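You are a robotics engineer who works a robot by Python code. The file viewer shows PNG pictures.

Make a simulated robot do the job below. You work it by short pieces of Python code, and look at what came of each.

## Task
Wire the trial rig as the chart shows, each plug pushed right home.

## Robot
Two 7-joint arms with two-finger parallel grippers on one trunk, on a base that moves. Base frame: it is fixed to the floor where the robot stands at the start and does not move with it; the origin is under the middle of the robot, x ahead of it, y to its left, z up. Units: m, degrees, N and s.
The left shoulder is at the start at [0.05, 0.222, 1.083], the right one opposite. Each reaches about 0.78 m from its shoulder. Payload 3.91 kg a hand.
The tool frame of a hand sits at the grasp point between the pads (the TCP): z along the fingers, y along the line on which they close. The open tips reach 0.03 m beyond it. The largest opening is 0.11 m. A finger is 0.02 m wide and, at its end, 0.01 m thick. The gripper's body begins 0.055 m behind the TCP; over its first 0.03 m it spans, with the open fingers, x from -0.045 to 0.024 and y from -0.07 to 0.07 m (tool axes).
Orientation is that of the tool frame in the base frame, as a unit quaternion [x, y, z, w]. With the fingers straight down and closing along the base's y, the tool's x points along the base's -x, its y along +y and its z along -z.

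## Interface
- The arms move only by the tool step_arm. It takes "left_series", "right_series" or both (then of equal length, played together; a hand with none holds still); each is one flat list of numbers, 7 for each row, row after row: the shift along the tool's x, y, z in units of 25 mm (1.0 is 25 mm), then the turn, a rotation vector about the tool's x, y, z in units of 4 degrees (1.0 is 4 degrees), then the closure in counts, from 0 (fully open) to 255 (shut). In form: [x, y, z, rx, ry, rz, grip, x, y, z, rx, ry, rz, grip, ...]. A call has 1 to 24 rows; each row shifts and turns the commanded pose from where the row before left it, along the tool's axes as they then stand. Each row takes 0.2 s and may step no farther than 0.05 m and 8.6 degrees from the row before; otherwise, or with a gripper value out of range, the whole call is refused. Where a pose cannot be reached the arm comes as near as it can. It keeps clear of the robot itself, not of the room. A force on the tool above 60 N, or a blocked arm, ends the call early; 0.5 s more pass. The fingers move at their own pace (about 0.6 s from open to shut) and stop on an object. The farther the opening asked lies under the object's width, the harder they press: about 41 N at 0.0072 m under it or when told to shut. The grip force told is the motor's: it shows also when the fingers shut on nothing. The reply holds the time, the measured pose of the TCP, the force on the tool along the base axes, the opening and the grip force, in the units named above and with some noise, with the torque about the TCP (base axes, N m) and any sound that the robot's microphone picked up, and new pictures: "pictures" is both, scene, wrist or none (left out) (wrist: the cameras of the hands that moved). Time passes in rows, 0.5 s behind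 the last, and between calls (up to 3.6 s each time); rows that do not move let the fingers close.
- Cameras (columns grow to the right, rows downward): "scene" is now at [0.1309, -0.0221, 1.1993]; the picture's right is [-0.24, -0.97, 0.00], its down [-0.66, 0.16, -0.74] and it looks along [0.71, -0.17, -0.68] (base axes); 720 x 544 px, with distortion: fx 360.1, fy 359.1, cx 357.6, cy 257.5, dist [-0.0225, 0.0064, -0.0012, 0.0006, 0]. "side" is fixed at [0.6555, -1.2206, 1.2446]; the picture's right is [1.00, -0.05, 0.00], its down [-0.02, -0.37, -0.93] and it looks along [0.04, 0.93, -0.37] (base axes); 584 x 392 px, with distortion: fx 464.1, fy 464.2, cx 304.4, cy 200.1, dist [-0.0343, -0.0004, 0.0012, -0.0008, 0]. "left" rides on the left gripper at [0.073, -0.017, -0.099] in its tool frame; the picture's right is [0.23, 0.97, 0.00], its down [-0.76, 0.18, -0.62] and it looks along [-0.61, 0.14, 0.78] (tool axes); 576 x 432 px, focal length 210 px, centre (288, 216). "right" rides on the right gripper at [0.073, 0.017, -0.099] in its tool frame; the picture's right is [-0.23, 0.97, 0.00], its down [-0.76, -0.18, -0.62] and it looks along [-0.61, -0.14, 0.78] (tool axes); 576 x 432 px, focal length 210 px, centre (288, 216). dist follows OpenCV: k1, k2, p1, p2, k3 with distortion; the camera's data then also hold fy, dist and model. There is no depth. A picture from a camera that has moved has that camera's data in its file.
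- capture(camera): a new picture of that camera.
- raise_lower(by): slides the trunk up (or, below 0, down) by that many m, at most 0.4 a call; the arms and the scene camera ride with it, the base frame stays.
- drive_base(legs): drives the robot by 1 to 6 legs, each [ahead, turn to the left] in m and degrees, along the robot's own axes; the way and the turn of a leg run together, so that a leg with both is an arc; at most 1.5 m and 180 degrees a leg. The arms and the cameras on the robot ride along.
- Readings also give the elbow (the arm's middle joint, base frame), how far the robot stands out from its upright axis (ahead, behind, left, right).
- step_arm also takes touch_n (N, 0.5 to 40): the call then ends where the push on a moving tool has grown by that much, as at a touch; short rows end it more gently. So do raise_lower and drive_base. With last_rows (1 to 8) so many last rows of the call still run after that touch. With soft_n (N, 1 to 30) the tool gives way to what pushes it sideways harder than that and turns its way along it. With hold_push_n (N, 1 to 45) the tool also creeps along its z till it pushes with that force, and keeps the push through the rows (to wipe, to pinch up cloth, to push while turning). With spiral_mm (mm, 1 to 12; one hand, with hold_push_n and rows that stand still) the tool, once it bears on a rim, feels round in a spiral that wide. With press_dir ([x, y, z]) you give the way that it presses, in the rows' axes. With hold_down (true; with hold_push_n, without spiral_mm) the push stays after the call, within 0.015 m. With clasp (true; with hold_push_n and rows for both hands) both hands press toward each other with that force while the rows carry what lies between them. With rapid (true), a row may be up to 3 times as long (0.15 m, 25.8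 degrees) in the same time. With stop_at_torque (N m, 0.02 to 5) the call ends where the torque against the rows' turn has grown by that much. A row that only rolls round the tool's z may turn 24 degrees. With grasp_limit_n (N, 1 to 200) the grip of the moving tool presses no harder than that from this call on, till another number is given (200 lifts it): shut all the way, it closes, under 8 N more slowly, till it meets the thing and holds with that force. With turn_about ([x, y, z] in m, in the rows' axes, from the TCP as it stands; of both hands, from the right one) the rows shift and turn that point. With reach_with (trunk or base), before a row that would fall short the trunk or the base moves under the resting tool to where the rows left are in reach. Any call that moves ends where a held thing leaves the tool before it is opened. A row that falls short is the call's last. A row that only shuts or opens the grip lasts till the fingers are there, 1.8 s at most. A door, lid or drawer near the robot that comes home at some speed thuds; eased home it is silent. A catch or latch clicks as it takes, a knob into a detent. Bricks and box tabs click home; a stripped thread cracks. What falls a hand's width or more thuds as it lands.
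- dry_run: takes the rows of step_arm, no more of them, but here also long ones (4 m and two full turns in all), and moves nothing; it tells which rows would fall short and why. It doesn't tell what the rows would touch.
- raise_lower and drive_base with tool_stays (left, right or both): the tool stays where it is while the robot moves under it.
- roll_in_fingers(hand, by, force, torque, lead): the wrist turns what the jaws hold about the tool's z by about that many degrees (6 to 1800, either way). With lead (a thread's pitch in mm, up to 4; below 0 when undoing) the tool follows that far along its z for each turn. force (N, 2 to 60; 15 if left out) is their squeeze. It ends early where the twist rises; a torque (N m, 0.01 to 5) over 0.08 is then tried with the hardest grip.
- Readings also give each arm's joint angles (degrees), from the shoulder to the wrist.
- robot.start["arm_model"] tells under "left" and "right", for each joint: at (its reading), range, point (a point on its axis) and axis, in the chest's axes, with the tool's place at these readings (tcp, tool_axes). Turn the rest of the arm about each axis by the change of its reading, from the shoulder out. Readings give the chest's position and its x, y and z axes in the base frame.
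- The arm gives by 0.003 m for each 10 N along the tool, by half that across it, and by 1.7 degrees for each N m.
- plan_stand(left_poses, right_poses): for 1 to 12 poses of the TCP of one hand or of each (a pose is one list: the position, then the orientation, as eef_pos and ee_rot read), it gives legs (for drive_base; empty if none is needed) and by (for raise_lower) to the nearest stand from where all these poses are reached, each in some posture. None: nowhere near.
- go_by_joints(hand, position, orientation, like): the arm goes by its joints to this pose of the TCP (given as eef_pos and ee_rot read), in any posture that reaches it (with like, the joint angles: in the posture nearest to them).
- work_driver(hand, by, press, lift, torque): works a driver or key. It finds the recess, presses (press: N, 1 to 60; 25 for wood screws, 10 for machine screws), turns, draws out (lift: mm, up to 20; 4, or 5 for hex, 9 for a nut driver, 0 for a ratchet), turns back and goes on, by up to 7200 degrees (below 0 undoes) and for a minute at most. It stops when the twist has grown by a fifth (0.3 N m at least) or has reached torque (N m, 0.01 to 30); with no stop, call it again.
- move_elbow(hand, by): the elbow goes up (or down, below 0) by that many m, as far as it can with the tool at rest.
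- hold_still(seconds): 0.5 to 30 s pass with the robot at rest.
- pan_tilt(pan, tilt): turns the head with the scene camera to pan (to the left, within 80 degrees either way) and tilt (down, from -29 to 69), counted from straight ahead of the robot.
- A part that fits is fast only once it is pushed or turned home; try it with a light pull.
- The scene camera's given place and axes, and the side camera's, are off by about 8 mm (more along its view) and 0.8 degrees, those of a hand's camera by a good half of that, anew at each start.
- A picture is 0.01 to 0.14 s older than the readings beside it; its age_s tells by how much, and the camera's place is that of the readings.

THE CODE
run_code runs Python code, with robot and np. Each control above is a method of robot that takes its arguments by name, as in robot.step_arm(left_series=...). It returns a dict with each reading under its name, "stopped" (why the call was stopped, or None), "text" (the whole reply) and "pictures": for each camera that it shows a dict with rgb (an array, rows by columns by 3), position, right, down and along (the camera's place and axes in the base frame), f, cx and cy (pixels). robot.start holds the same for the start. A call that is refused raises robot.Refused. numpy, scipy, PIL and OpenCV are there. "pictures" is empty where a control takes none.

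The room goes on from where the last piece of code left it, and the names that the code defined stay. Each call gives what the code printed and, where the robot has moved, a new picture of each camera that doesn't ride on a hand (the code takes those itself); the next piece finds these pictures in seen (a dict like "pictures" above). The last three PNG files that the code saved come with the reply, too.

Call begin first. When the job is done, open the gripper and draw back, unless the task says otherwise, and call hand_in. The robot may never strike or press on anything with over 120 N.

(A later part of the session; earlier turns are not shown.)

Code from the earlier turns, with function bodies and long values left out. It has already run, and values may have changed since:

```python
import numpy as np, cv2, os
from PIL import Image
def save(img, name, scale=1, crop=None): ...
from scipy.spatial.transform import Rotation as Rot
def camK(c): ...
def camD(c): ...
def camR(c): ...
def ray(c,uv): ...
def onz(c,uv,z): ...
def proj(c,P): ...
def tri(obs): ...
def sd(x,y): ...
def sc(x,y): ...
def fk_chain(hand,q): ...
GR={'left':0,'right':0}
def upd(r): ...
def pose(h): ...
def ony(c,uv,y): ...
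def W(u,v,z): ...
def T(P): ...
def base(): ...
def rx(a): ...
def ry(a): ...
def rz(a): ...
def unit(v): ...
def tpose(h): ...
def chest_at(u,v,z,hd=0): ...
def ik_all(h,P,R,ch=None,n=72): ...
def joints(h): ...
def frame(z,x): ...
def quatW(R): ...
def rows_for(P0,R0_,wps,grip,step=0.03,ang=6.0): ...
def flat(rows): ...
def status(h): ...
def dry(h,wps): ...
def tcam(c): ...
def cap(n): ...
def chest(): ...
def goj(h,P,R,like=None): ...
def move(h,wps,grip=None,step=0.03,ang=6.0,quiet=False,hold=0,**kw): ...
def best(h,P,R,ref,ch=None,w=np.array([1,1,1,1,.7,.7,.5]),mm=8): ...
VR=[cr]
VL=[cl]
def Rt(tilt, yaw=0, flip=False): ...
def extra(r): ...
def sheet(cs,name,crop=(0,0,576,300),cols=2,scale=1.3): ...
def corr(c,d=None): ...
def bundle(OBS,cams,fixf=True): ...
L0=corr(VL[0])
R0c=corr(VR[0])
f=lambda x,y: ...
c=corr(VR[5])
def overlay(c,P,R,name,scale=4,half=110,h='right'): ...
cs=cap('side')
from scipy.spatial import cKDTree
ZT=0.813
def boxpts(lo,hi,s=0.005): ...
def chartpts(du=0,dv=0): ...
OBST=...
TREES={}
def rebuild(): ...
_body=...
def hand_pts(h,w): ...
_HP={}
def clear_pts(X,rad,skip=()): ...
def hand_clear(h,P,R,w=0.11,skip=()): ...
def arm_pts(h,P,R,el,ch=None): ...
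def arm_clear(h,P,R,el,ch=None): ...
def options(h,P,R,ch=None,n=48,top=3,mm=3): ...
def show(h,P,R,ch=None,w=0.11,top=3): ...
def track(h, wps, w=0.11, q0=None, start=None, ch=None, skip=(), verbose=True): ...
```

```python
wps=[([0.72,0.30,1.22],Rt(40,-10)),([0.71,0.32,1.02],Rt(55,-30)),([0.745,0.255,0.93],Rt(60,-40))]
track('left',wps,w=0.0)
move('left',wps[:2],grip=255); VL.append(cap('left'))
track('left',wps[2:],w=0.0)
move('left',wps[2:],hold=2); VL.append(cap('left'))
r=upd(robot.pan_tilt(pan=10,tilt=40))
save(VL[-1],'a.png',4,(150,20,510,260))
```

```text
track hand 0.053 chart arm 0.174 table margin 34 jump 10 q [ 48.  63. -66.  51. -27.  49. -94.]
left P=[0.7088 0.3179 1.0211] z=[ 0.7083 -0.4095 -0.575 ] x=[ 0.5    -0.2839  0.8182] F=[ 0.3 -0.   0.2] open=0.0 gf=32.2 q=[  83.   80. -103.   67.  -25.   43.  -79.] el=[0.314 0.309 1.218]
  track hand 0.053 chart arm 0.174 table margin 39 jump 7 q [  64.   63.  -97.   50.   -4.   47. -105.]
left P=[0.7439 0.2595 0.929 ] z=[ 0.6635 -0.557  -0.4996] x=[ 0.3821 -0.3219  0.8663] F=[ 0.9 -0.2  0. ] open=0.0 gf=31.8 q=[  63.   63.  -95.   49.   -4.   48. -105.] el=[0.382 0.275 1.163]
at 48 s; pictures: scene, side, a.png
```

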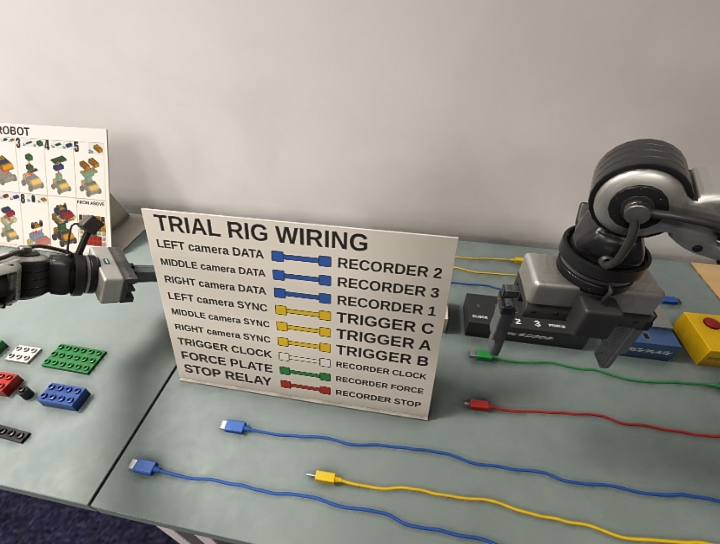

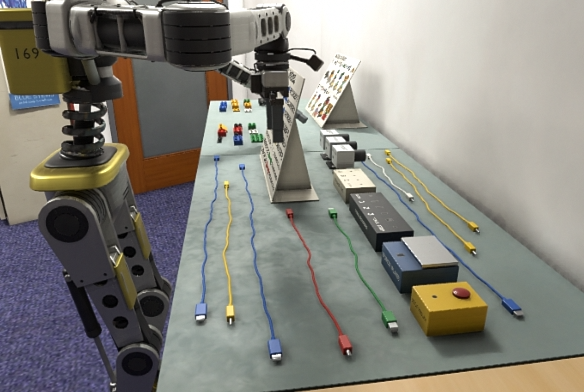

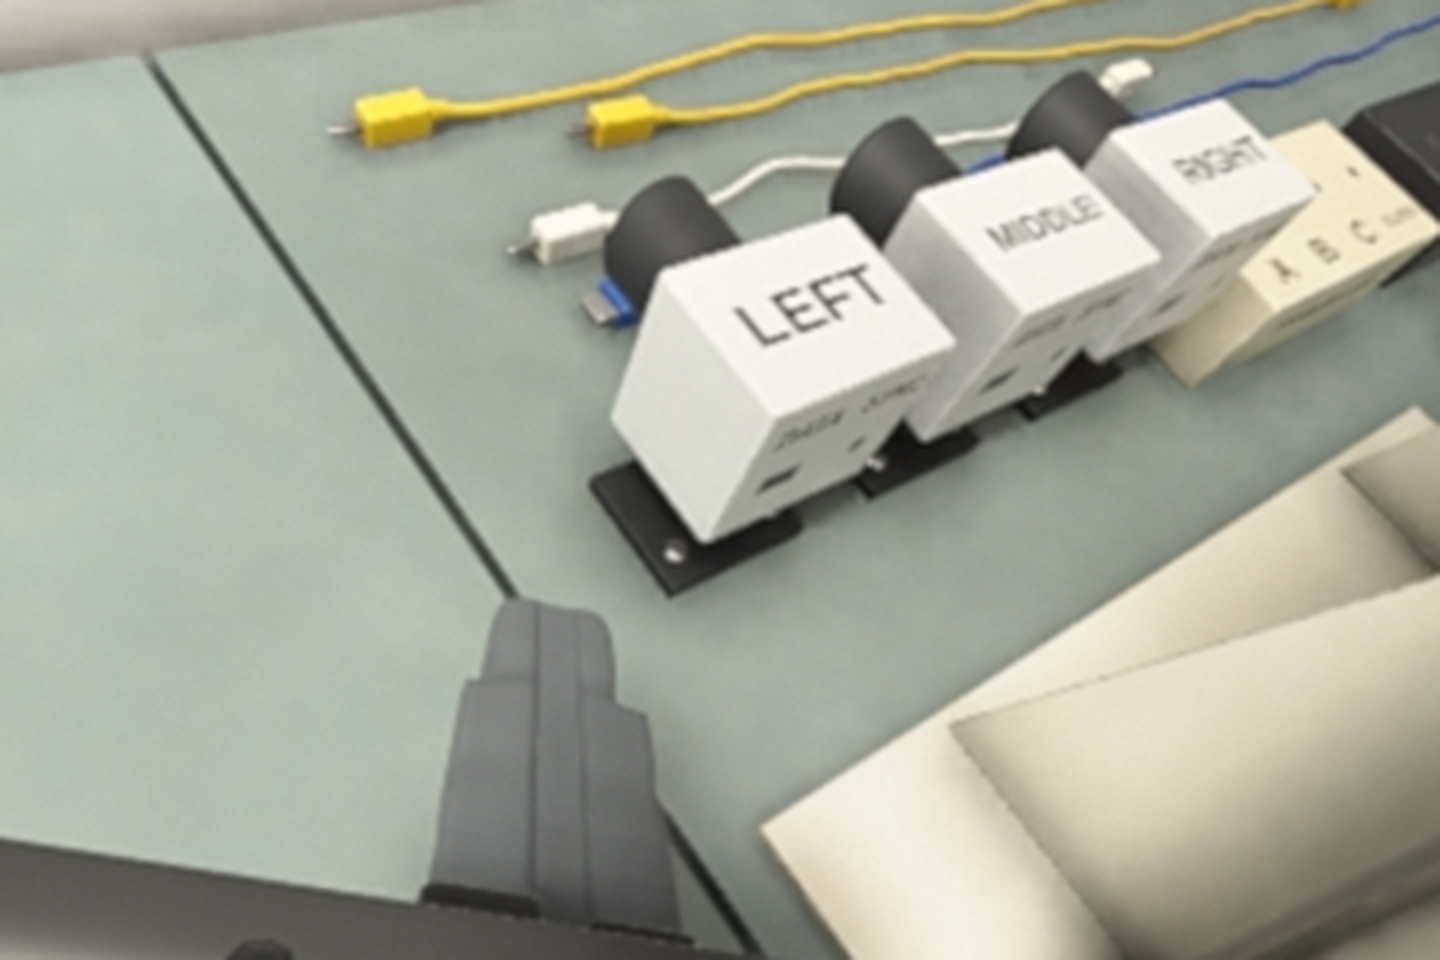

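```python
Rn=Rt(60,15)
Pface=np.array([0.661,-0.21,1.04]); nrm=np.array([0.961,0,-0.275])
P1=Pface-0.03*Rn[:,2]-0.035*nrm
wps=[([0.58,-0.34,1.06],Rt(35,15)),(P1,Rn)]
print(track('right',wps,w=0.0))
show('right',P1,Rn,w=0)
```

```text
track hand 0.029 chart arm 0.280 table margin 0 jump 13 q [  86.   25. -104.  134. -164.   90.  100.]
([0.028852757885183284, 'chart', 0.2803842346418095, 'table', np.float64(0.3573663185437681), np.float64(13.422363855444814)], array([  85.6287,   24.7463, -104.2277,  133.5709, -163.6247,   90.3358,  100.3225]))
right [ 0.602 -0.217  1.065] hand (0.028852757885183284, 'chart')
    [ 125.    1. -136.  134.   28.  -72.  -37.] [ 0.499 -0.419  1.394] m 10 clr 0.309 table
    [ 120.    6. -132.  134.   28.  -75.  -43.] [ 0.511 -0.443  1.372] m 10 clr 0.309 table
    [ 115.   11. -128.  134.   26.  -78.  -50.] [ 0.52  -0.465  1.348] m 10 clr 0.309 table
at 48 s; pictures: none, as the robot has not moved
```

```python
Rn=Rt(38,20)
P1=Pface-0.03*Rn[:,2]-0.035*nrm
wps=[([0.57,-0.33,1.07],Rt(25,15)),(P1,Rn)]
tr=track('right',wps,w=0.0)
if tr and tr[0][0]>0.012 and tr[0][4]>2:
    move('right',wps[:1],grip=255); move('right',wps[1:],hold=2)
    s0=cap('scene')
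    P,R=tpose('right')
    r=move('right',[(P+0.036*nrm,None)],step=0.002,touch_n=3.5)
    r=upd(robot.hold_still(seconds=1)); print(status('right'))
    s1=cap('scene'); print('went',(tpose('right')[0]-P)@nrm)
    save(np.hstack([s0['rgb'][180:440,120:520],s1['rgb'][180:440,120:520]]),'a.png',1.8)
```

```text
track hand 0.025 chart arm 0.312 table margin 8 jump 5 q [  79.   27.  -82.  125. -133.   88.   75.]
right P=[ 0.5703 -0.3314  1.0745] z=[ 0.409   0.1102 -0.9059] x=[0.8756 0.2322 0.4236] F=[0.8 0.7 0.2] open=0.0 gf=32.2 q=[  87.   49.  -84.  136. -112.   86.   72.] el=[ 0.457 -0.64   1.228]
right P=[ 0.6094 -0.2164  1.0722] z=[ 0.5748  0.2116 -0.7904] x=[0.7422 0.2718 0.6126] F=[-0.5  1.   0. ] open=0.0 gf=31.7 q=[  86.   27.  -88.  125. -130.   84.   79.] el=[ 0.518 -0.545  1.215]
right P=[ 0.6432 -0.2166  1.0636] z=[ 0.5768  0.212  -0.7889] x=[0.7406 0.2718 0.6145] F=[-1.   0.7  2.3] open=0.0 gf=31.7 q=[  85.   28.  -89.  118. -131.   79.   74.] el=[ 0.521 -0.547  1.211]
right P=[ 0.6432 -0.2167  1.0633] z=[ 0.5768  0.212  -0.7889] x=[0.7406 0.2718 0.6145] F=[-1.5  1.2  1.8] open=0.0 gf=31.4 q=[  85.   28.  -90.  118. -131.   79.   74.] el=[ 0.521 -0.547  1.211]
went 0.03491029680056313
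at 56 s; pictures: scene, side, a.png
```

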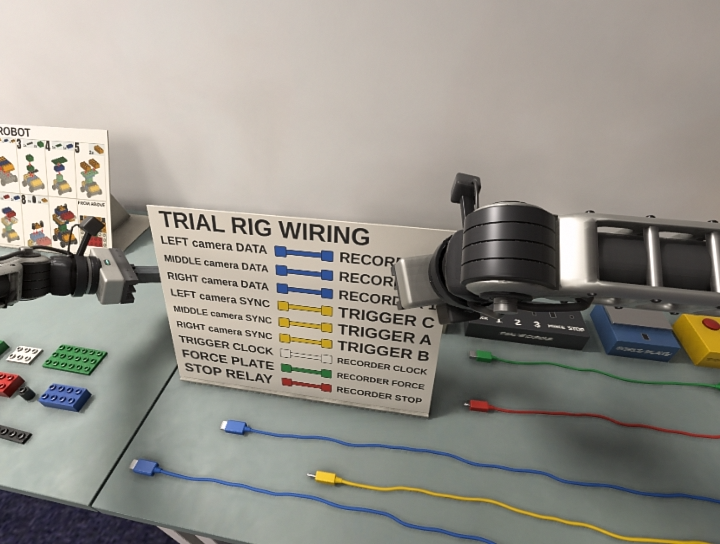

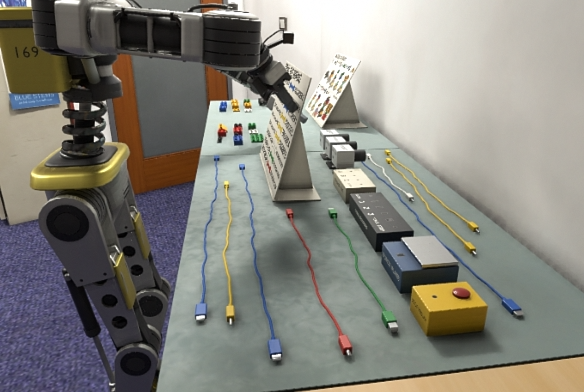

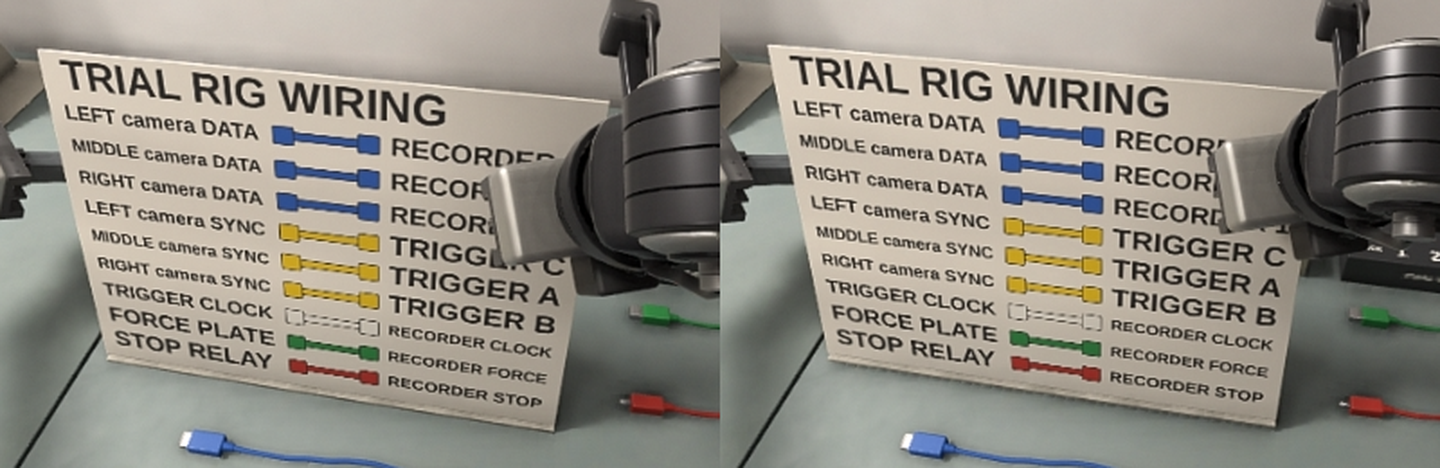

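```python
P,R=tpose('right')
move('right',[(P-0.02*nrm,None)],step=0.002)
move('right',[(P-0.05*nrm,None),([0.57,-0.36,1.08],Rt(25,10))])
move('left',[([0.71,0.32,1.02],Rt(55,-30)),([0.68,0.32,1.18],Rt(40,10))],hold=2)
c=cap('left');VL.append(c)
r=upd(robot.pan_tilt(pan=40,tilt=38))
s=cap('scene')
def ortho(c,z,u0,u1,v0,v1,res=0.001):
    us=np.arange(u1,u0,-res)-res/2;vs=np.arange(v1,v0,-res)-res/2
    U,V=np.meshgrid(us,vs,indexing='ij')
    c=corr(c);X=np.c_[U.ravel(),V.ravel(),np.full(U.size,z)]
    uv=proj(c,X); uv[((X-c['position'])@c['along'])<0.01]=-10
    uv=(uv-0.5).astype(np.float32)
    return cv2.remap(c['rgb'],uv[:,0].reshape(U.shape),uv[:,1].reshape(U.shape),cv2.INTER_CUBIC)
def grid(im,u0,u1,v0,v1,res,st=0.1):
    im=im.copy()
    for u in np.arange(np.ceil(u0/st)*st,u1,st):
        y=int((u1-u)/res);cv2.line(im,(0,y),(im.shape[1],y),(255,0,255),1);cv2.putText(im,f'{u:.2f}',(2,y-2),0,0.45,(255,255,0),1)
    for v in np.arange(np.ceil(v0/st)*st,v1,st):
        x=int((v1-v)/res);cv2.line(im,(x,0),(x,im.shape[0]),(255,0,255),1);cv2.putText(im,f'{v:.2f}',(x+2,12),0,0.45,(255,255,0),1)
    return im
b=(0.35,1.12,0.0,1.3)
save(grid(ortho(s,ZT,*b),*b,0.001),'a.png')
```

```text
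right P=[ 0.6255 -0.2159  1.0676] z=[ 0.5764  0.2117 -0.7893] x=[0.7411 0.2716 0.614 ] F=[-0.1 -0.9 -1. ] open=0.0 gf=31.7 q=[  85.   28.  -89.  122. -131.   82.   77.] el=[ 0.521 -0.547  1.211]
right P=[ 0.5698 -0.359   1.0788] z=[ 0.4179  0.0744 -0.9054] x=[0.8924 0.153  0.4244] F=[-1.2  0.  -0.8] open=0.0 gf=31.3 q=[  89.   54.  -84.  138. -110.   87.   73.] el=[ 0.437 -0.656  1.233]
left P=[0.6816 0.3164 1.1787] z=[ 0.6336  0.1134 -0.7653] x=[0.7537 0.1326 0.6437] F=[-0.9  0.4 -0.6] open=0.0 gf=31.7 q=[ 109.   86.  -92.   94. -100.   68.   19.] el=[0.282 0.315 1.241]
at 65 s; pictures: scene, side, a.png
```

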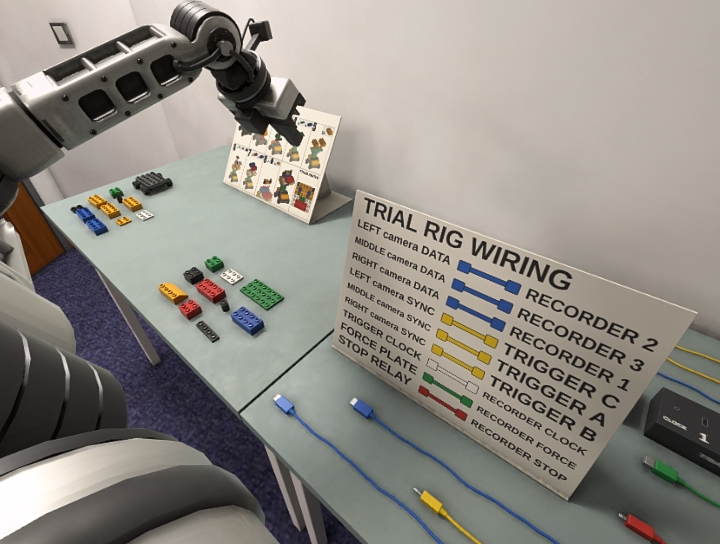

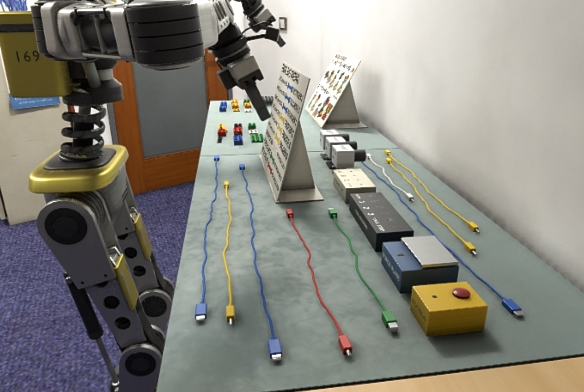

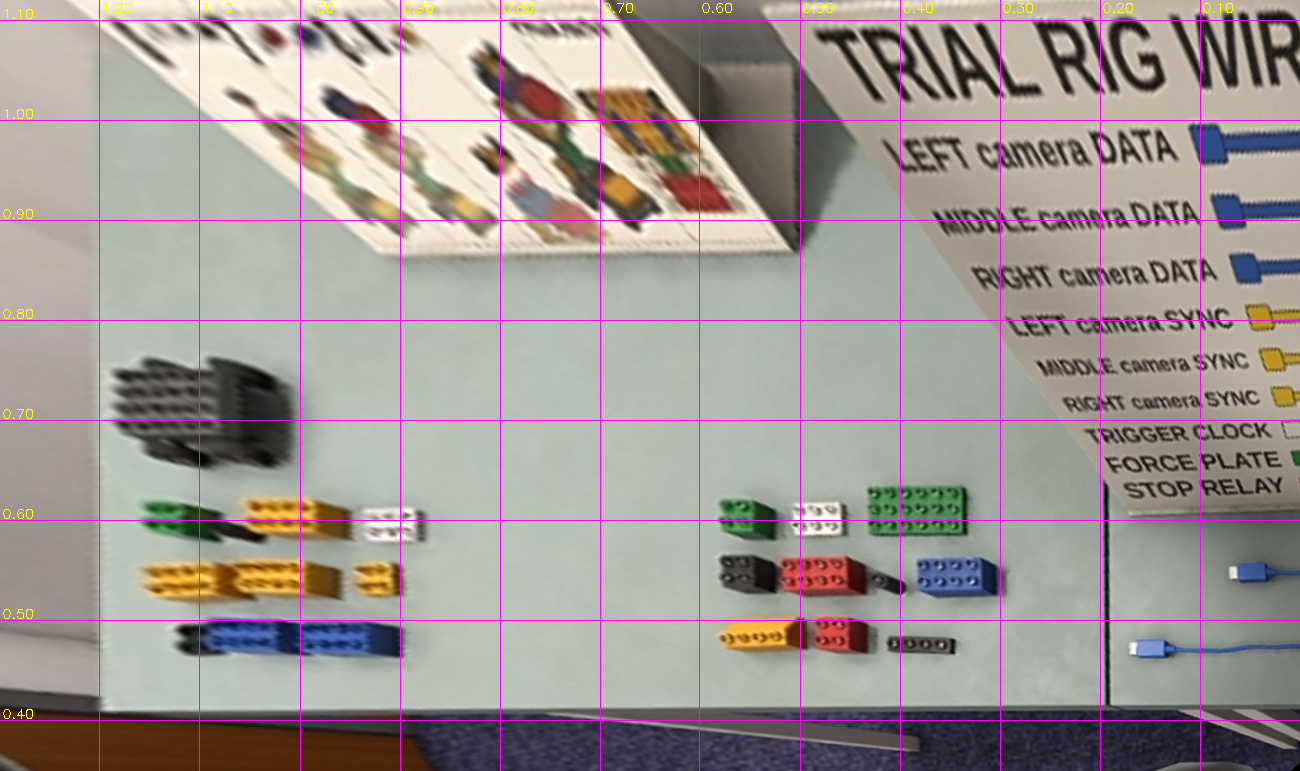

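```python
move('right',[([0.60,-0.42,1.24],Rt(35,10))])
move('left',[([0.66,0.10,1.26],Rt(35,-10))])
def drive(legs):
    r=upd(robot.drive_base(legs=legs)); print('drive',r['stopped'],extra(r),base(),r['stands out']); return r
def shift_base(u,v,uback=0.09):
    (u0,v0),h0=base()
    if u0>uback+0.01: drive([[-(u0-uback),0]])
    (u0,v0),h0=base(); s=1 if v>v0 else -1
    drive([[0,s*90-h0],[abs(v-v0),0]])
    (u0,v0),h0=base(); drive([[0,-h0]])
    (u0,v0),h0=base(); drive([[u-u0,-h0]])
shift_base(0.24,0.08)
r=upd(robot.pan_tilt(pan=0,tilt=40))
```

```text
right P=[ 0.6013 -0.4221  1.242 ] z=[ 0.5604  0.1018 -0.8219] x=[0.8092 0.1441 0.5696] F=[-0.2 -0.6 -0.3] open=0.0 gf=31.4 q=[107.  63. -69. 126. -91.  93.  53.] el=[ 0.391 -0.68   1.278]
left P=[0.6592 0.1028 1.2607] z=[ 0.5637 -0.0997 -0.82  ] x=[ 0.8083 -0.1379  0.5724] F=[-0.3  1.1  0.1] open=0.0 gf=32.3 q=[120.  69. -88. 109. -88.  84.  32.] el=[0.354 0.292 1.294]
drive None [] (array([ 0.0943, -0.2032]), 0.0) [0.487, 0.293, 0.556, 0.546]
drive None [] (array([0.1017, 0.0872]), 88.4) [0.488, 0.293, 0.556, 0.546]
drive None [] (array([0.1007, 0.0853]), 0.40000000000000036) [0.488, 0.293, 0.556, 0.546]
drive stopped in leg 1: the robot was blocked (the scanner: something stands in the base's way); the commanded pose is now the measured one ['stops so far: 1', "stopped in leg 1: the robot was blocked (the scanner: something stands in the base's way); the commanded pose is now the measured one"] (array([0.1491, 0.0868]), 0.5) [0.488, 0.293, 0.556, 0.546]
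at 85 s; pictures: scene, side
```

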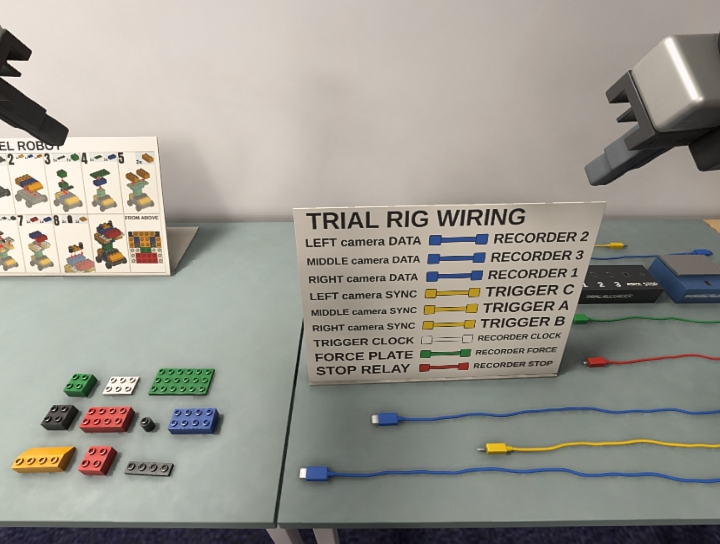

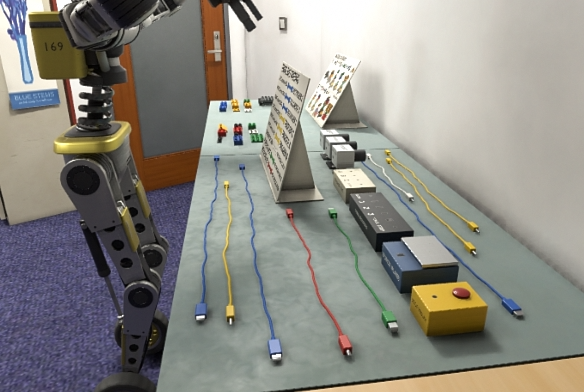

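```python
s=cap('scene');d=cap('side');c=cap('right')
save(s,'a.png',3,(270,180,630,400)); save(c,'b.png',2.5,(0,0,576,300))
dn=np.array([-0.275,0,-0.961]); nrm=np.array([0.961,0,-0.275])
for hd in (70,85):
  ch=chest_at(0.149,0.087,1.232,hd)
  for tl in (0,20):
    for sx in (1,-1):
        z=unit(dn*np.cos(np.radians(tl))+np.array([0,1,0])*np.sin(np.radians(tl)))
        R=frame(z,[0,sx,0])
        print('hd',hd,'tl',tl,'sx',sx)
        for P in ([0.678,-0.033,1.095],[0.735,0.52,1.095]):
            o=options('right',np.array(P),R,ch,top=1)
            print('   ',P,[(s_[0].round(0),round(s_[2]),round(s_[3],3)) for s_ in o])
```

```text
hd 70 tl 0 sx 1
    [0.678, -0.033, 1.095] [(array([ 118.,   28.,   85.,  110., -125.,  -81.,   27.]), 34, 0.307)]
    [0.735, 0.52, 1.095] []
hd 70 tl 0 sx -1
    [0.678, -0.033, 1.095] [(array([124.,  28.,  87., 110.,  50.,  76.,  31.]), 34, 0.307)]
    [0.735, 0.52, 1.095] []
hd 70 tl 20 sx 1
    [0.678, -0.033, 1.095] [(array([ 141.,   37.,   82.,  105., -131.,  -83.,   29.]), 29, 0.31)]
    [0.735, 0.52, 1.095] [(array([  99.,   42., -106.,   34.,  -55.,   80.,  -28.]), 32, 0.253)]
hd 70 tl 20 sx -1
    [0.678, -0.033, 1.095] [(array([141.,  37.,  82., 105.,  49.,  83.,  29.]), 29, 0.31)]
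    [0.735, 0.52, 1.095] [(array([  99.,   42., -106.,   34.,  125.,  -80.,  -28.]), 32, 0.253)]
hd 85 tl 0 sx 1
    [0.678, -0.033, 1.095] [(array([ 135.,   49.,   67.,  105., -130.,  -76.,   24.]), 34, 0.307)]
    [0.735, 0.52, 1.095] [(array([ 106.,   52., -126.,   28.,  128.,  -97.,  148.]), 18, 0.25)]
hd 85 tl 0 sx -1
    [0.678, -0.033, 1.095] [(array([135.,  49.,  67., 105.,  50.,  76.,  24.]), 35, 0.307)]
    [0.735, 0.52, 1.095] [(array([ 106.,   52., -126.,   28.,  128.,  -97.,  -32.]), 18, 0.25)]
hd 85 tl 20 sx 1
    [0.678, -0.033, 1.095] [(array([ 147.,   58.,   56.,   98., -125.,  -93.,   19.]), 22, 0.31)]
    [0.735, 0.52, 1.095] [(array([ 109.,   73., -111.,   58.,  -62.,   78.,  -20.]), 36, 0.094)]
hd 85 tl 20 sx -1
    [0.678, -0.033, 1.095] [(array([147.,  58.,  56.,  98.,  55.,  93.,  19.]), 22, 0.31)]
    [0.735, 0.52, 1.095] [(array([ 109.,   73., -111.,   58.,  118.,  -78.,  -20.]), 36, 0.094)]
at 85 s; pictures: a.png, b.png
```

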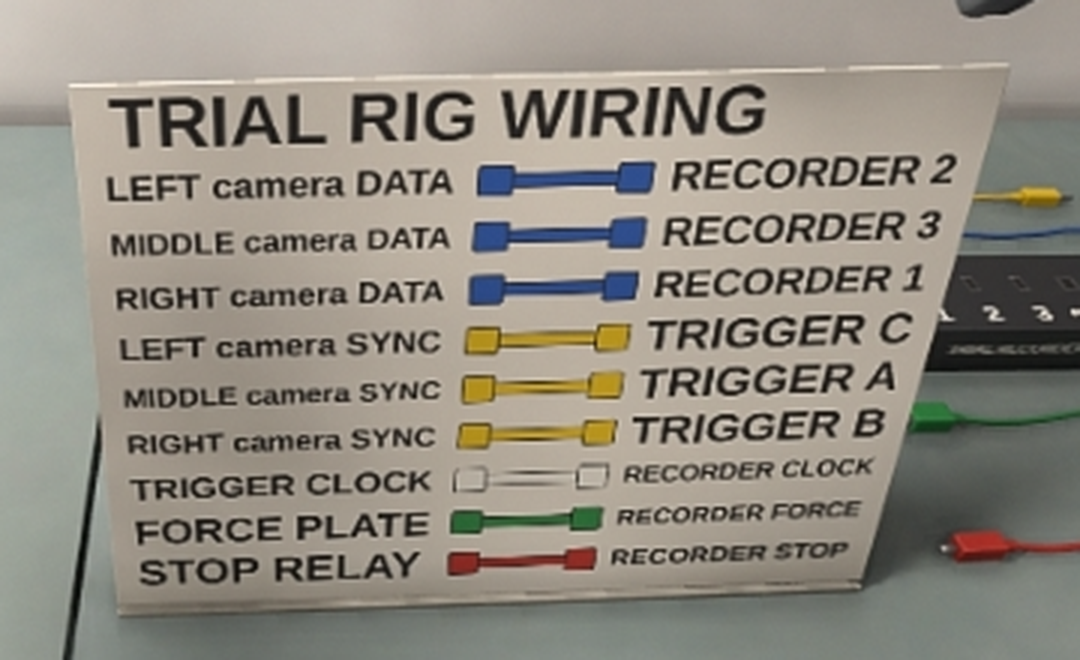

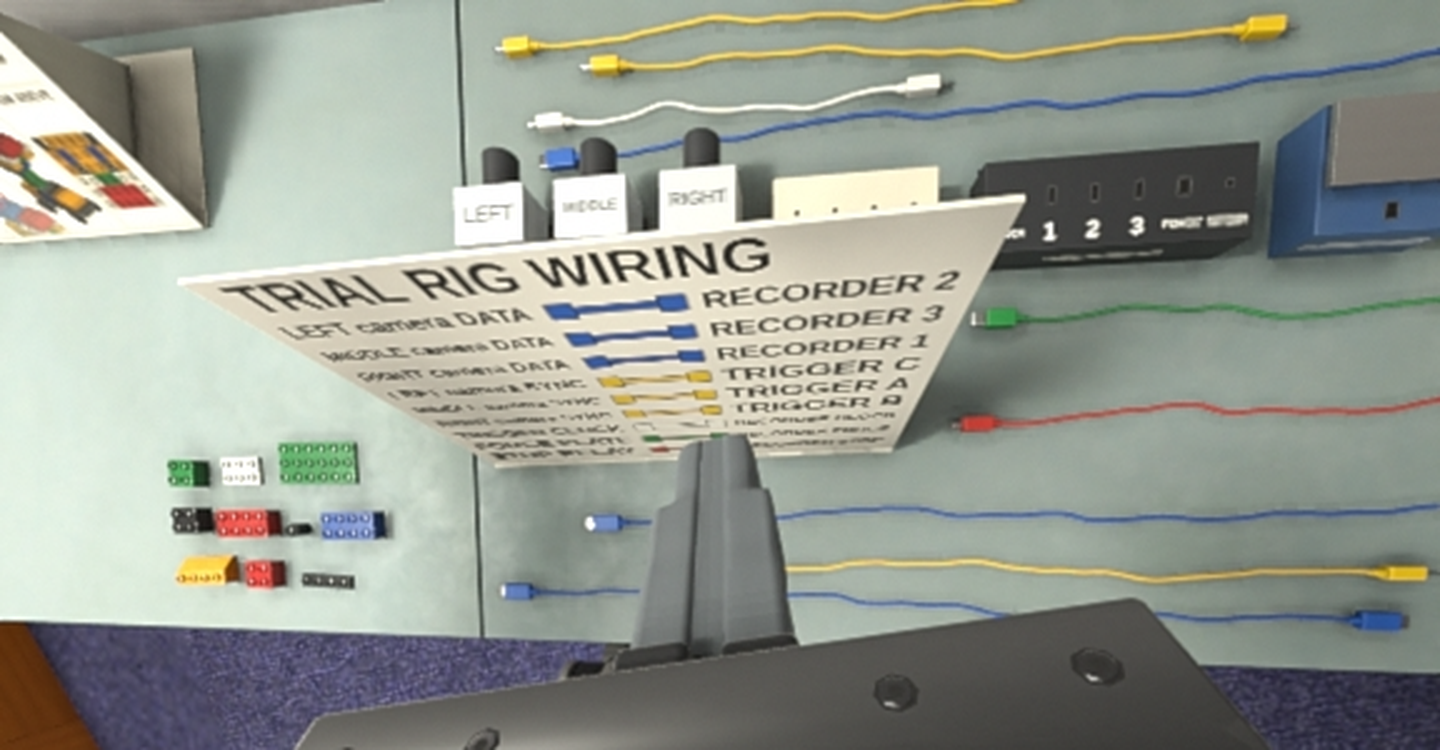

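```python
g=lambda x,y:(270+x/3,180+y/3)
for k,(a,b) in {'TL':((70,85),(180,281)),'TR':((1008,65),(1025,198)),'BL':((119,614),(496,466)),'BR':((861,589),(893,452))}.items():
    print(k,*tri([(s,g(*a)),(corr(c),f(*b))]))
def interp(wps,step=0.025,ang=7):
    out=[(np.array(wps[0][0],float),wps[0][1])]
    for P1,R1 in wps[1:]:
        P,R=out[-1];P1=np.array(P1,float);R1=R if R1 is None else R1; rv=Rot.from_matrix(R.T@R1).as_rotvec()
        n=max(1,int(np.ceil(np.linalg.norm(P1-P)/step)),int(np.ceil(np.degrees(np.linalg.norm(rv))/ang)))
        out+=[(P+(P1-P)*i/n,R@Rot.from_rotvec(rv*i/n).as_matrix()) for i in range(1,n+1)]
    return out
def plan(h,wps,ch=None,q0=None,jump=22,n=60,pr=True,useclear=True):
    ps=interp(wps);prev=None;layers=[]
    for i,(P,R) in enumerate(ps):
        so=ik_all(h,P,R,ch,n)
        if not so:
            if pr: print('  no ik at',i,P)
            return None
        Q=np.array([s[0] for s in so]);m=np.array([s[2] for s in so]);E=np.array([s[1] for s in so])
        cost=3/(m+1)+np.maximum(0,0.95-E[:,2])*30
        if prev is None:
            c_=cost+(0 if q0 is None else (np.abs(Q-q0).max(1)>15)*1e6+np.sum((Q-q0)**2,1)/200); bp=None
        else:
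            D=np.abs(Q[:,None]-prev[0][None]); tot=prev[1][None]+(D**2).sum(2)/200+(D.max(2)>jump)*1e6
            bp=tot.argmin(1);c_=tot.min(1)+cost
        if c_.min()>=1e6:
            if pr: print('  broken at',i,P)
            return None
        prev=(Q,c_);layers.append((Q,m,E,bp))
    j=prev[1].argmin();path=[];ms=[];es=[]
    for Q,m,E,bp in layers[::-1]:
        path.append(Q[j]);ms.append(m[j]);es.append(E[j]); j=bp[j] if bp is not None else j
    path=np.array(path[::-1]);es=es[::-1]
    if pr:
        ac=min(arm_clear(h,P,R,e,ch) for (P,R),e in zip(ps,es)) if useclear else None
        print(f'  plan cost {prev[1].min():.1f} margin {min(ms):.0f} arm {ac} start',path[0].round(0),'end',path[-1].round(0))
    return prev[1].min(),path
for hd in (50,65,80):
  ch=chest_at(0.149,0.087,1.232,hd)
  for tl in (20,35):
    for sx in (1,-1):
        z=unit(dn*np.cos(np.radians(tl))+np.array([0,1,0])*np.sin(np.radians(tl)));R=frame(z,[0,sx,0])
        print(hd,tl,sx,end='')
        plan('right',[([0.68,-0.033,1.2],R),([0.68,-0.033,1.09],R),([0.68,-0.033,1.17],R),([0.735,0.5,1.17],R),([0.735,0.5,1.09],R)],ch,useclear=False)
```

```text
TL [0.6767 0.1711 1.1119] [0.005780331724190753, 0.0057803317241905145]
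TR [ 0.7027 -0.2492  1.0994] [0.0042189454087588315, 0.004218945408758761]
BL [0.5963 0.1652 0.8287] [0.00205326273502291, 0.0020532627350228687]
BR [ 0.6114 -0.2457  0.8208] [0.004961048055781427, 0.004961048055781452]
50 20 1  no ik at 29 [0.73   0.4515 1.17  ]
50 20 -1  no ik at 29 [0.73   0.4515 1.17  ]
50 35 1  no ik at 31 [0.735 0.5   1.17 ]
50 35 -1  no ik at 31 [0.735 0.5   1.17 ]
65 20 1  plan cost 14.5 margin 17 arm None start [ 151.   22.   82.  100. -143.  -93.   43.] end [ 104.    9.  130.   33. -108.  -84.  121.]
65 20 -1  plan cost 14.5 margin 17 arm None start [151.  22.  82. 100.  37.  93.  43.] end [104.   9. 130.  33.  72.  84. 121.]
65 35 1  plan cost 12.3 margin 13 arm None start [ 157.   28.   79.   99. -138.  -99.   41.] end [110.   4. 130.  55. -93. -76. 104.]
65 35 -1  plan cost 12.3 margin 13 arm None start [157.  28.  79.  99.  42.  99.  41.] end [110.   4. 130.  55.  87.  76. 104.]
80 20 1  plan cost 11.4 margin 14 arm None start [ 156.   39.   55.   95. -140.  -99.   31.] end [ 115.   18.  125.   59. -111.  -80.  106.]
80 20 -1  plan cost 11.4 margin 14 arm None start [156.  39.  55.  95.  40.  99.  31.] end [115.  18. 125.  59.  69.  80. 106.]
80 35 1  plan cost 13.5 margin 6 arm None start [ 163.   44.   49.   92. -134. -109.   28.] end [121.  19. 128.  72. -99. -73.  92.]
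80 35 -1  plan cost 13.5 margin 6 arm None start [163.  44.  49.  92.  46. 109.  28.] end [121.  19. 128.  72.  81.  73.  92.]
at 85 s; pictures: none, as the robot has not moved
```

```python
yawc=2.2
Pg=np.array([0.689,-0.038,1.105])+0.012*dn   # TCP a little under the top edge
for tl in (15,25):
  for sx in (1,-1):
    z=unit(dn*np.cos(np.radians(tl))+np.array([0,1,0])*np.sin(np.radians(tl)));Rg0=frame(z,[0,sx,0]);Rg=rz(yawc)@Rg0
    print(tl,sx)
    o=plan('right',[(Pg-0.09*Rg[:,2],Rg),(Pg,Rg),(Pg+[0,0,0.12],Rg),(Pg+[-0.06,0,0.12],Rg)],useclear=False)
    if o is None: continue
    b0=np.array([0.149,0.087,0]); P2=b0+rz(72)@(Pg+[-0.06,0,0.12]-b0)
    plan('right',[(P2,rz(72)@Rg),([0.62,0.5,1.21],Rg0),([0.74,0.5,1.17],Rg0),([0.74,0.5,1.09],Rg0)],chest_at(0.149,0.087,1.232,72),q0=o[1][-1],useclear=False)
print(joints('right'))
```

```text
15 1
  plan cost 5.7 margin 11 arm None start [ 111.   11. -124.   33.  -35.  104.  -71.] end [ 128.   23. -125.   70.  -31.   92.  -55.]
  plan cost 9.0 margin 19 arm None start [ 127.   23. -125.   68.  -31.   93.  -56.] end [ 104.   46. -119.   38.  -48.   81.  -29.]
15 -1
  plan cost 5.7 margin 11 arm None start [ 111.   11. -124.   33.  -35.  104.  109.] end [ 128.   23. -125.   70.  -31.   92.  125.]
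  plan cost 12.1 margin 1 arm None start [ 127.   23. -125.   68.  -31.   93.  124.] end [ 106.   45. -126.   38.  -42.   80.  149.]
25 1
  plan cost 4.8 margin 16 arm None start [ 111.   18. -123.   38.  -29.   99.  -71.] end [ 126.   29. -123.   73.  -27.   87.  -56.]
  plan cost 8.4 margin 21 arm None start [ 125.   28. -123.   71.  -27.   88.  -56.] end [ 108.   54. -122.   52.  -46.   68.  -27.]
25 -1
  plan cost 4.8 margin 16 arm None start [ 111.   18. -123.   38.  -29.   99.  109.] end [ 126.   29. -123.   73.  -27.   87.  124.]
  broken at 11 [0.62 0.5  1.21]
[106.1  63.5 -69.4 126.7 -91.3  93.   53.5]
at 85 s; pictures: none, as the robot has not moved
```

```python
def gw(w): return float(np.clip(255*(1-w/0.11),0,255))
def grip(h,w=None,count=None,**kw):
    GR[h]=gw(w) if count is None else count
    r=upd(robot.step_arm(**{h+'_series':[0,0,0,0,0,0,GR[h]]},**kw))
    if r['stopped'] or extra(r): print('  !',r['stopped'],extra(r))
    print('grip',h,r[h+'_opening'],r[h+'_grasp_force'],T(r[h+'_wrist_force']).round(1)); return r
z=unit(dn*np.cos(np.radians(25))+np.array([0,1,0])*np.sin(np.radians(25)));Rg0=frame(z,[0,1,0]);Rg=rz(yawc)@Rg0
Pp=np.array([0.655,-0.075,1.25])
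b=best('right',Pp,Rg,[125,25,-120,50,-30,95,-65]);print(b)
goj('right',Pp,Rg,b[0])
grip('right',0.06)
move('right',[(Pg-0.085*Rg[:,2],Rg)],hold=2)
c=cap('right');save(c,'a.png',2.5,(0,0,576,300))
r=upd(robot.pan_tilt(pan=-10,tilt=25))
```

```text
(array([ 124.7996,   26.0304, -122.387 ,   56.4117,  -26.8438,   99.3082,  -61.5277]), array([ 0.4364, -0.2511,  1.3775]), np.float64(15.69183955174337))
goj None ['stops so far: 1'] right P=[ 0.6548 -0.0767  1.2508] z=[-0.2675  0.4131 -0.8705] x=[0.0824 0.9099 0.4065] F=[ 0.9  1.  -0.5] open=0.0 gf=32.0 q=[ 124.   27. -120.   56.  -29.  100.  -61.] el=[ 0.438 -0.253  1.372]
  ! None ['stops so far: 1']
grip right 0.0603 0.1 [ 1.2  0.1 -0.4]
  ! None ['stops so far: 1']
right P=[ 0.7083 -0.0719  1.166 ] z=[-0.2653  0.4131 -0.8712] x=[0.0804 0.9099 0.407 ] F=[-0.8 -0.  -0.9] open=0.0603 gf=0.1 q=[ 110.   19. -120.   39.  -32.   99.  -70.] el=[ 0.48  -0.216  1.321]
at 91 s; pictures: scene, side, a.png
```

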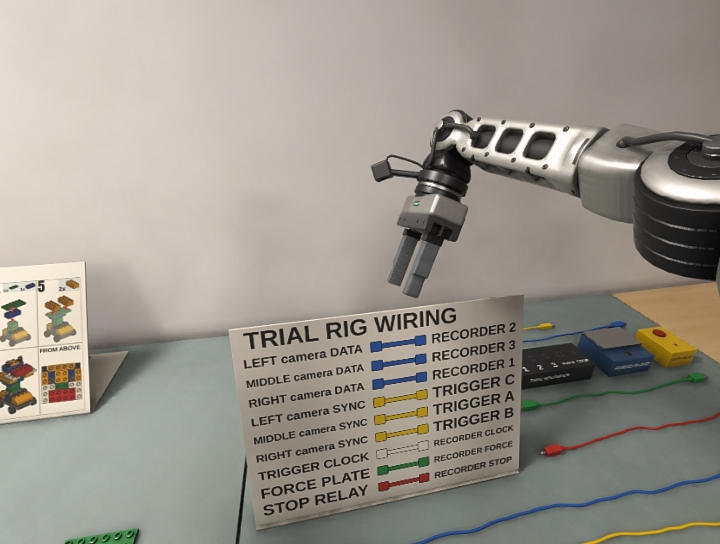

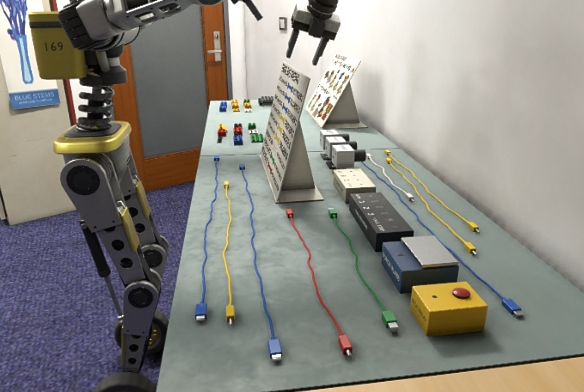

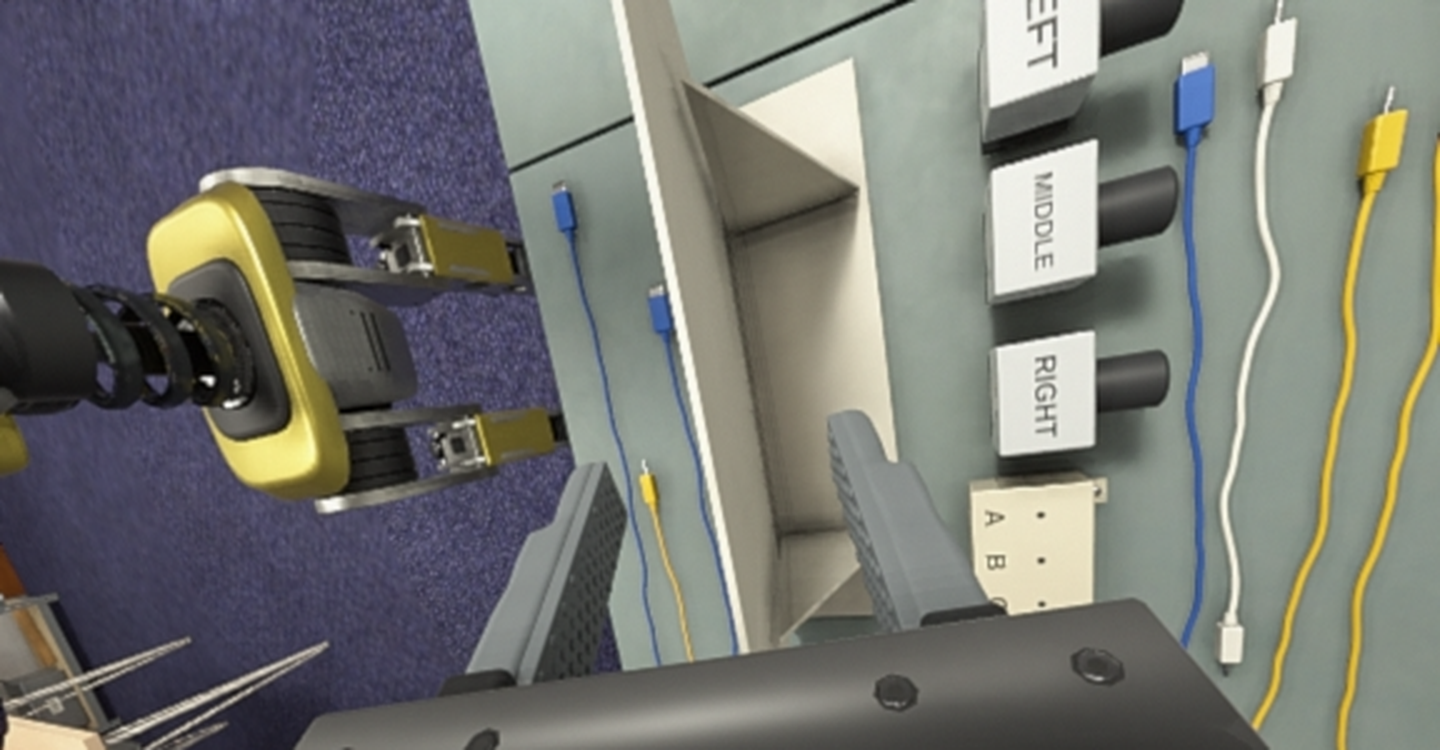

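```python
def extra(r):
    keys=('t:','left_','right_','trunk travel','robot x','stands out','chest ','head pan','right joints allow','left joints allow','stops so far')
    return [l for l in r['text'].split('\n') if l and not l.startswith(keys)]
cc=corr(c)
e1=onz(cc,f(620,5),1.105);e2=onz(cc,f(737,640),1.105);print(e1,e2,np.degrees(np.arctan2(e2[0]-e1[0],e1[1]-e2[1])))
print('base back',onz(cc,f(853,59),0.817),onz(cc,f(897,450),0.817))
print('hip',[onz(cc,f(*x),0.93) for x in ((240,185),(345,480),(150,240),(250,495))],'thigh',[onz(cc,f(*x),0.83) for x in ((260,168),(340,512))],'edge',onz(cc,f(512,170),ZT),onz(cc,f(575,455),ZT))
ue=np.interp(-0.038,[e2[1],e1[1]],[e2[0],e1[0]]);print(ue)
Pg=np.array([ue,-0.038,1.105])+0.012*dn
move('right',[(Pg,Rg)],step=0.01,touch_n=5)
grip('right',count=255,grasp_limit_n=200)
r=upd(robot.hold_still(seconds=0.6));print(status('right'))
```

```text
[0.6799 0.0761 1.105 ] [ 0.6825 -0.1305  1.105 ] 0.7123344992667889
base back [0.7202 0.177  0.817 ] [ 0.728  -0.1009  0.817 ]
hip [array([0.2106, 0.2123, 0.93  ]), array([ 0.2158, -0.0511,  0.93  ]), array([0.0496, 0.2096, 0.93  ]), array([ 0.0508, -0.0507,  0.93  ])] thigh [array([0.0952, 0.2901, 0.83  ]), array([ 0.0289, -0.0932,  0.83  ])] edge [0.4096 0.2003 0.813 ] [ 0.4062 -0.0662  0.813 ]
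0.6813376959183122
right P=[ 0.6778 -0.0366  1.0926] z=[-0.2658  0.4122 -0.8715] x=[0.0847 0.9105 0.4049] F=[-0.6  0.6 -0.2] open=0.0603 gf=0.0 q=[ 108.   24. -122.   61.  -34.   82.  -64.] el=[ 0.472 -0.239  1.308]
grip right 0.0026 40.6 [-0.8 -0.8  0.3]
right P=[ 0.6778 -0.0365  1.0927] z=[-0.2635  0.4168 -0.8699] x=[0.0806 0.9082 0.4107] F=[-1.7 -0.  -0.6] open=0.0026 gf=40.9 q=[ 108.   24. -122.   61.  -34.   81.  -64.] el=[ 0.473 -0.242  1.31 ]
at 96 s; pictures: scene, side
```

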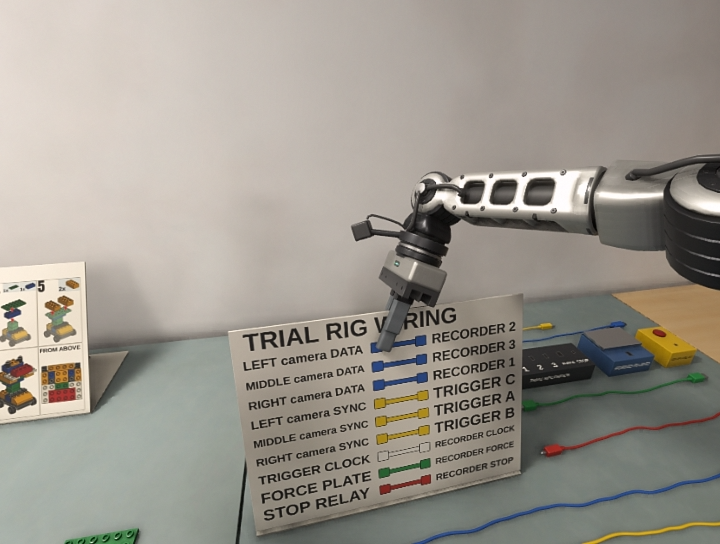

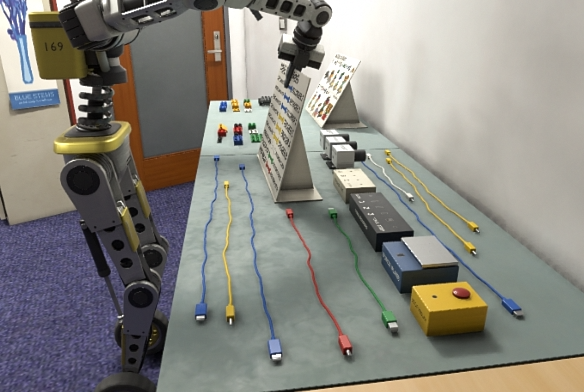

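```python
CH_GRASP=tpose('right')
P,R=CH_GRASP
move('right',[(P+[0,0,0.02],None)],step=0.005)
r=upd(robot.hold_still(seconds=0.6));print(status('right'),r['right_moment'])
move('right',[(P+[0,0,0.125],None),(P+[-0.06,0,0.125],None)],step=0.015)
r=upd(robot.hold_still(seconds=0.6));print(status('right'),r['right_moment'])
```

```text
right P=[ 0.6779 -0.0361  1.1137] z=[-0.2635  0.4168 -0.8699] x=[0.0806 0.9082 0.4107] F=[-0.6 -0.3 -3.3] open=0.0026 gf=40.3 q=[ 110.   24. -122.   60.  -32.   83.  -64.] el=[ 0.472 -0.235  1.32 ]
right P=[ 0.6783 -0.0361  1.1138] z=[-0.2635  0.4168 -0.8699] x=[0.0806 0.9082 0.4107] F=[-0.2 -0.4 -2.4] open=0.0026 gf=41.0 q=[ 110.   24. -122.   60.  -32.   83.  -64.] el=[ 0.472 -0.235  1.32 ] [0.01, -0.04, -0.02]
right P=[ 0.6167 -0.0359  1.2158] z=[-0.2635  0.4168 -0.8699] x=[0.0806 0.9082 0.4107] F=[-0.7  0.1 -2.1] open=0.0026 gf=42.0 q=[ 125.   31. -119.   76.  -30.   87.  -53.] el=[ 0.427 -0.274  1.375]
right P=[ 0.6167 -0.0361  1.2156] z=[-0.2635  0.4168 -0.8699] x=[0.0806 0.9082 0.4107] F=[ 0.5 -0.1 -2.1] open=0.0026 gf=40.7 q=[ 125.   31. -119.   76.  -30.   87.  -53.] el=[ 0.427 -0.274  1.375] [0.0, -0.11, 0.02]
at 101 s; pictures: scene, side
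```

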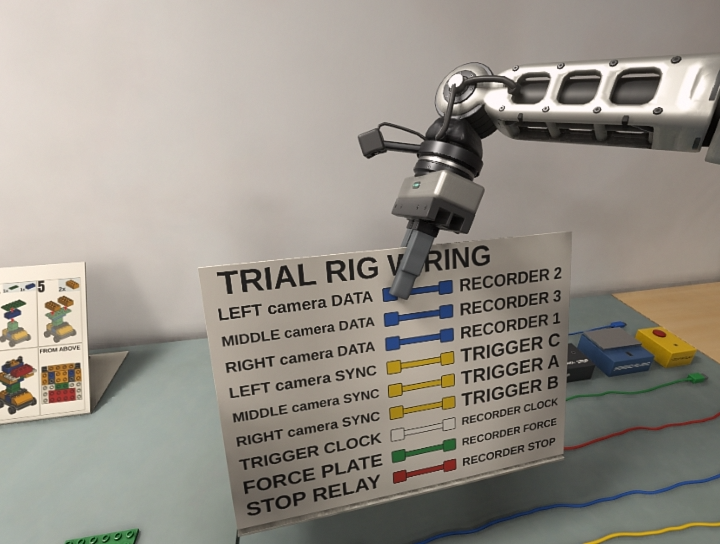

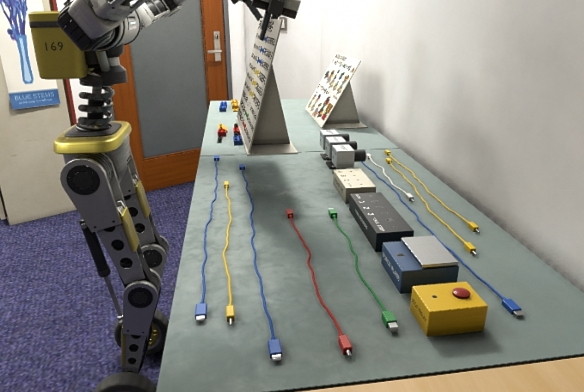

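```python
def drive(legs,**kw):
    r=upd(robot.drive_base(legs=legs,**kw)); print('drive',r['stopped'],extra(r),base(),r['stands out']); return r
drive([[0,36]],touch_n=10)
drive([[0,36]],touch_n=10)
print(status('right'))
r=upd(robot.pan_tilt(pan=-25,tilt=30))
```

```text
drive None [] (array([0.1514, 0.0837]), 35.9) [0.567, 0.293, 0.556, 0.436]
drive None [] (array([0.1553, 0.0876]), 71.1) [0.567, 0.293, 0.556, 0.435]
right P=[0.4187 0.4866 1.2156] z=[-0.4785 -0.1157 -0.8704] x=[-0.8346  0.3681  0.4099] F=[-0.1 -0.5 -3. ] open=0.0026 gf=41.5 q=[ 125.   31. -119.   76.  -30.   87.  -53.] el=[0.581 0.229 1.373]
at 113 s; pictures: scene, side
```

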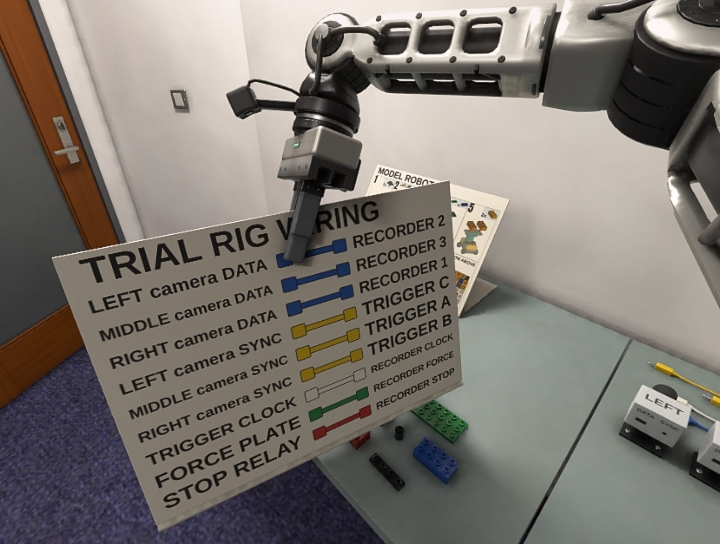

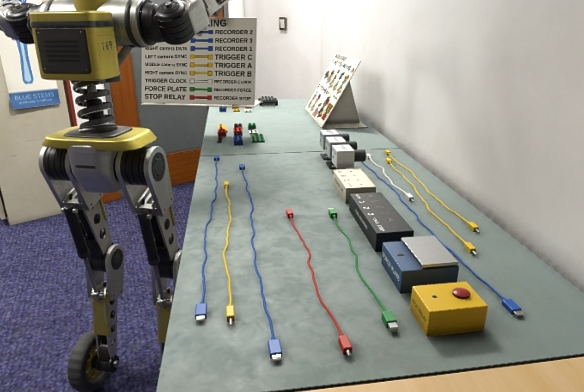

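```python
Rd=rz(-2.0)@CH_GRASP[1]
wps=[([0.62,0.50,1.21],Rd),([0.75,0.50,1.17],Rd),([0.755,0.50,1.125],Rd)]
track('right',wps,w=0.003,skip=('chart',))
print(dry('right',wps+[([0.755,0.50,1.09],Rd)]))
move('right',wps,step=0.015,ang=3,hold=2)
r=upd(robot.pan_tilt(pan=-35,tilt=38))
```

```text
track hand 0.222 wall arm 0.235 wall margin 0 jump 7 q [ 117.   48. -139.   45.  -31.   70.  -33.]
every row is in reach
right P=[0.7561 0.4986 1.1255] z=[-0.2456  0.4234 -0.872 ] x=[0.11   0.9059 0.4089] F=[-0.3  0.7 -3.7] open=0.0026 gf=41.1 q=[ 110.   51. -119.   45.  -46.   74.  -28.] el=[0.654 0.169 1.286]
at 123 s; pictures: scene, side
```

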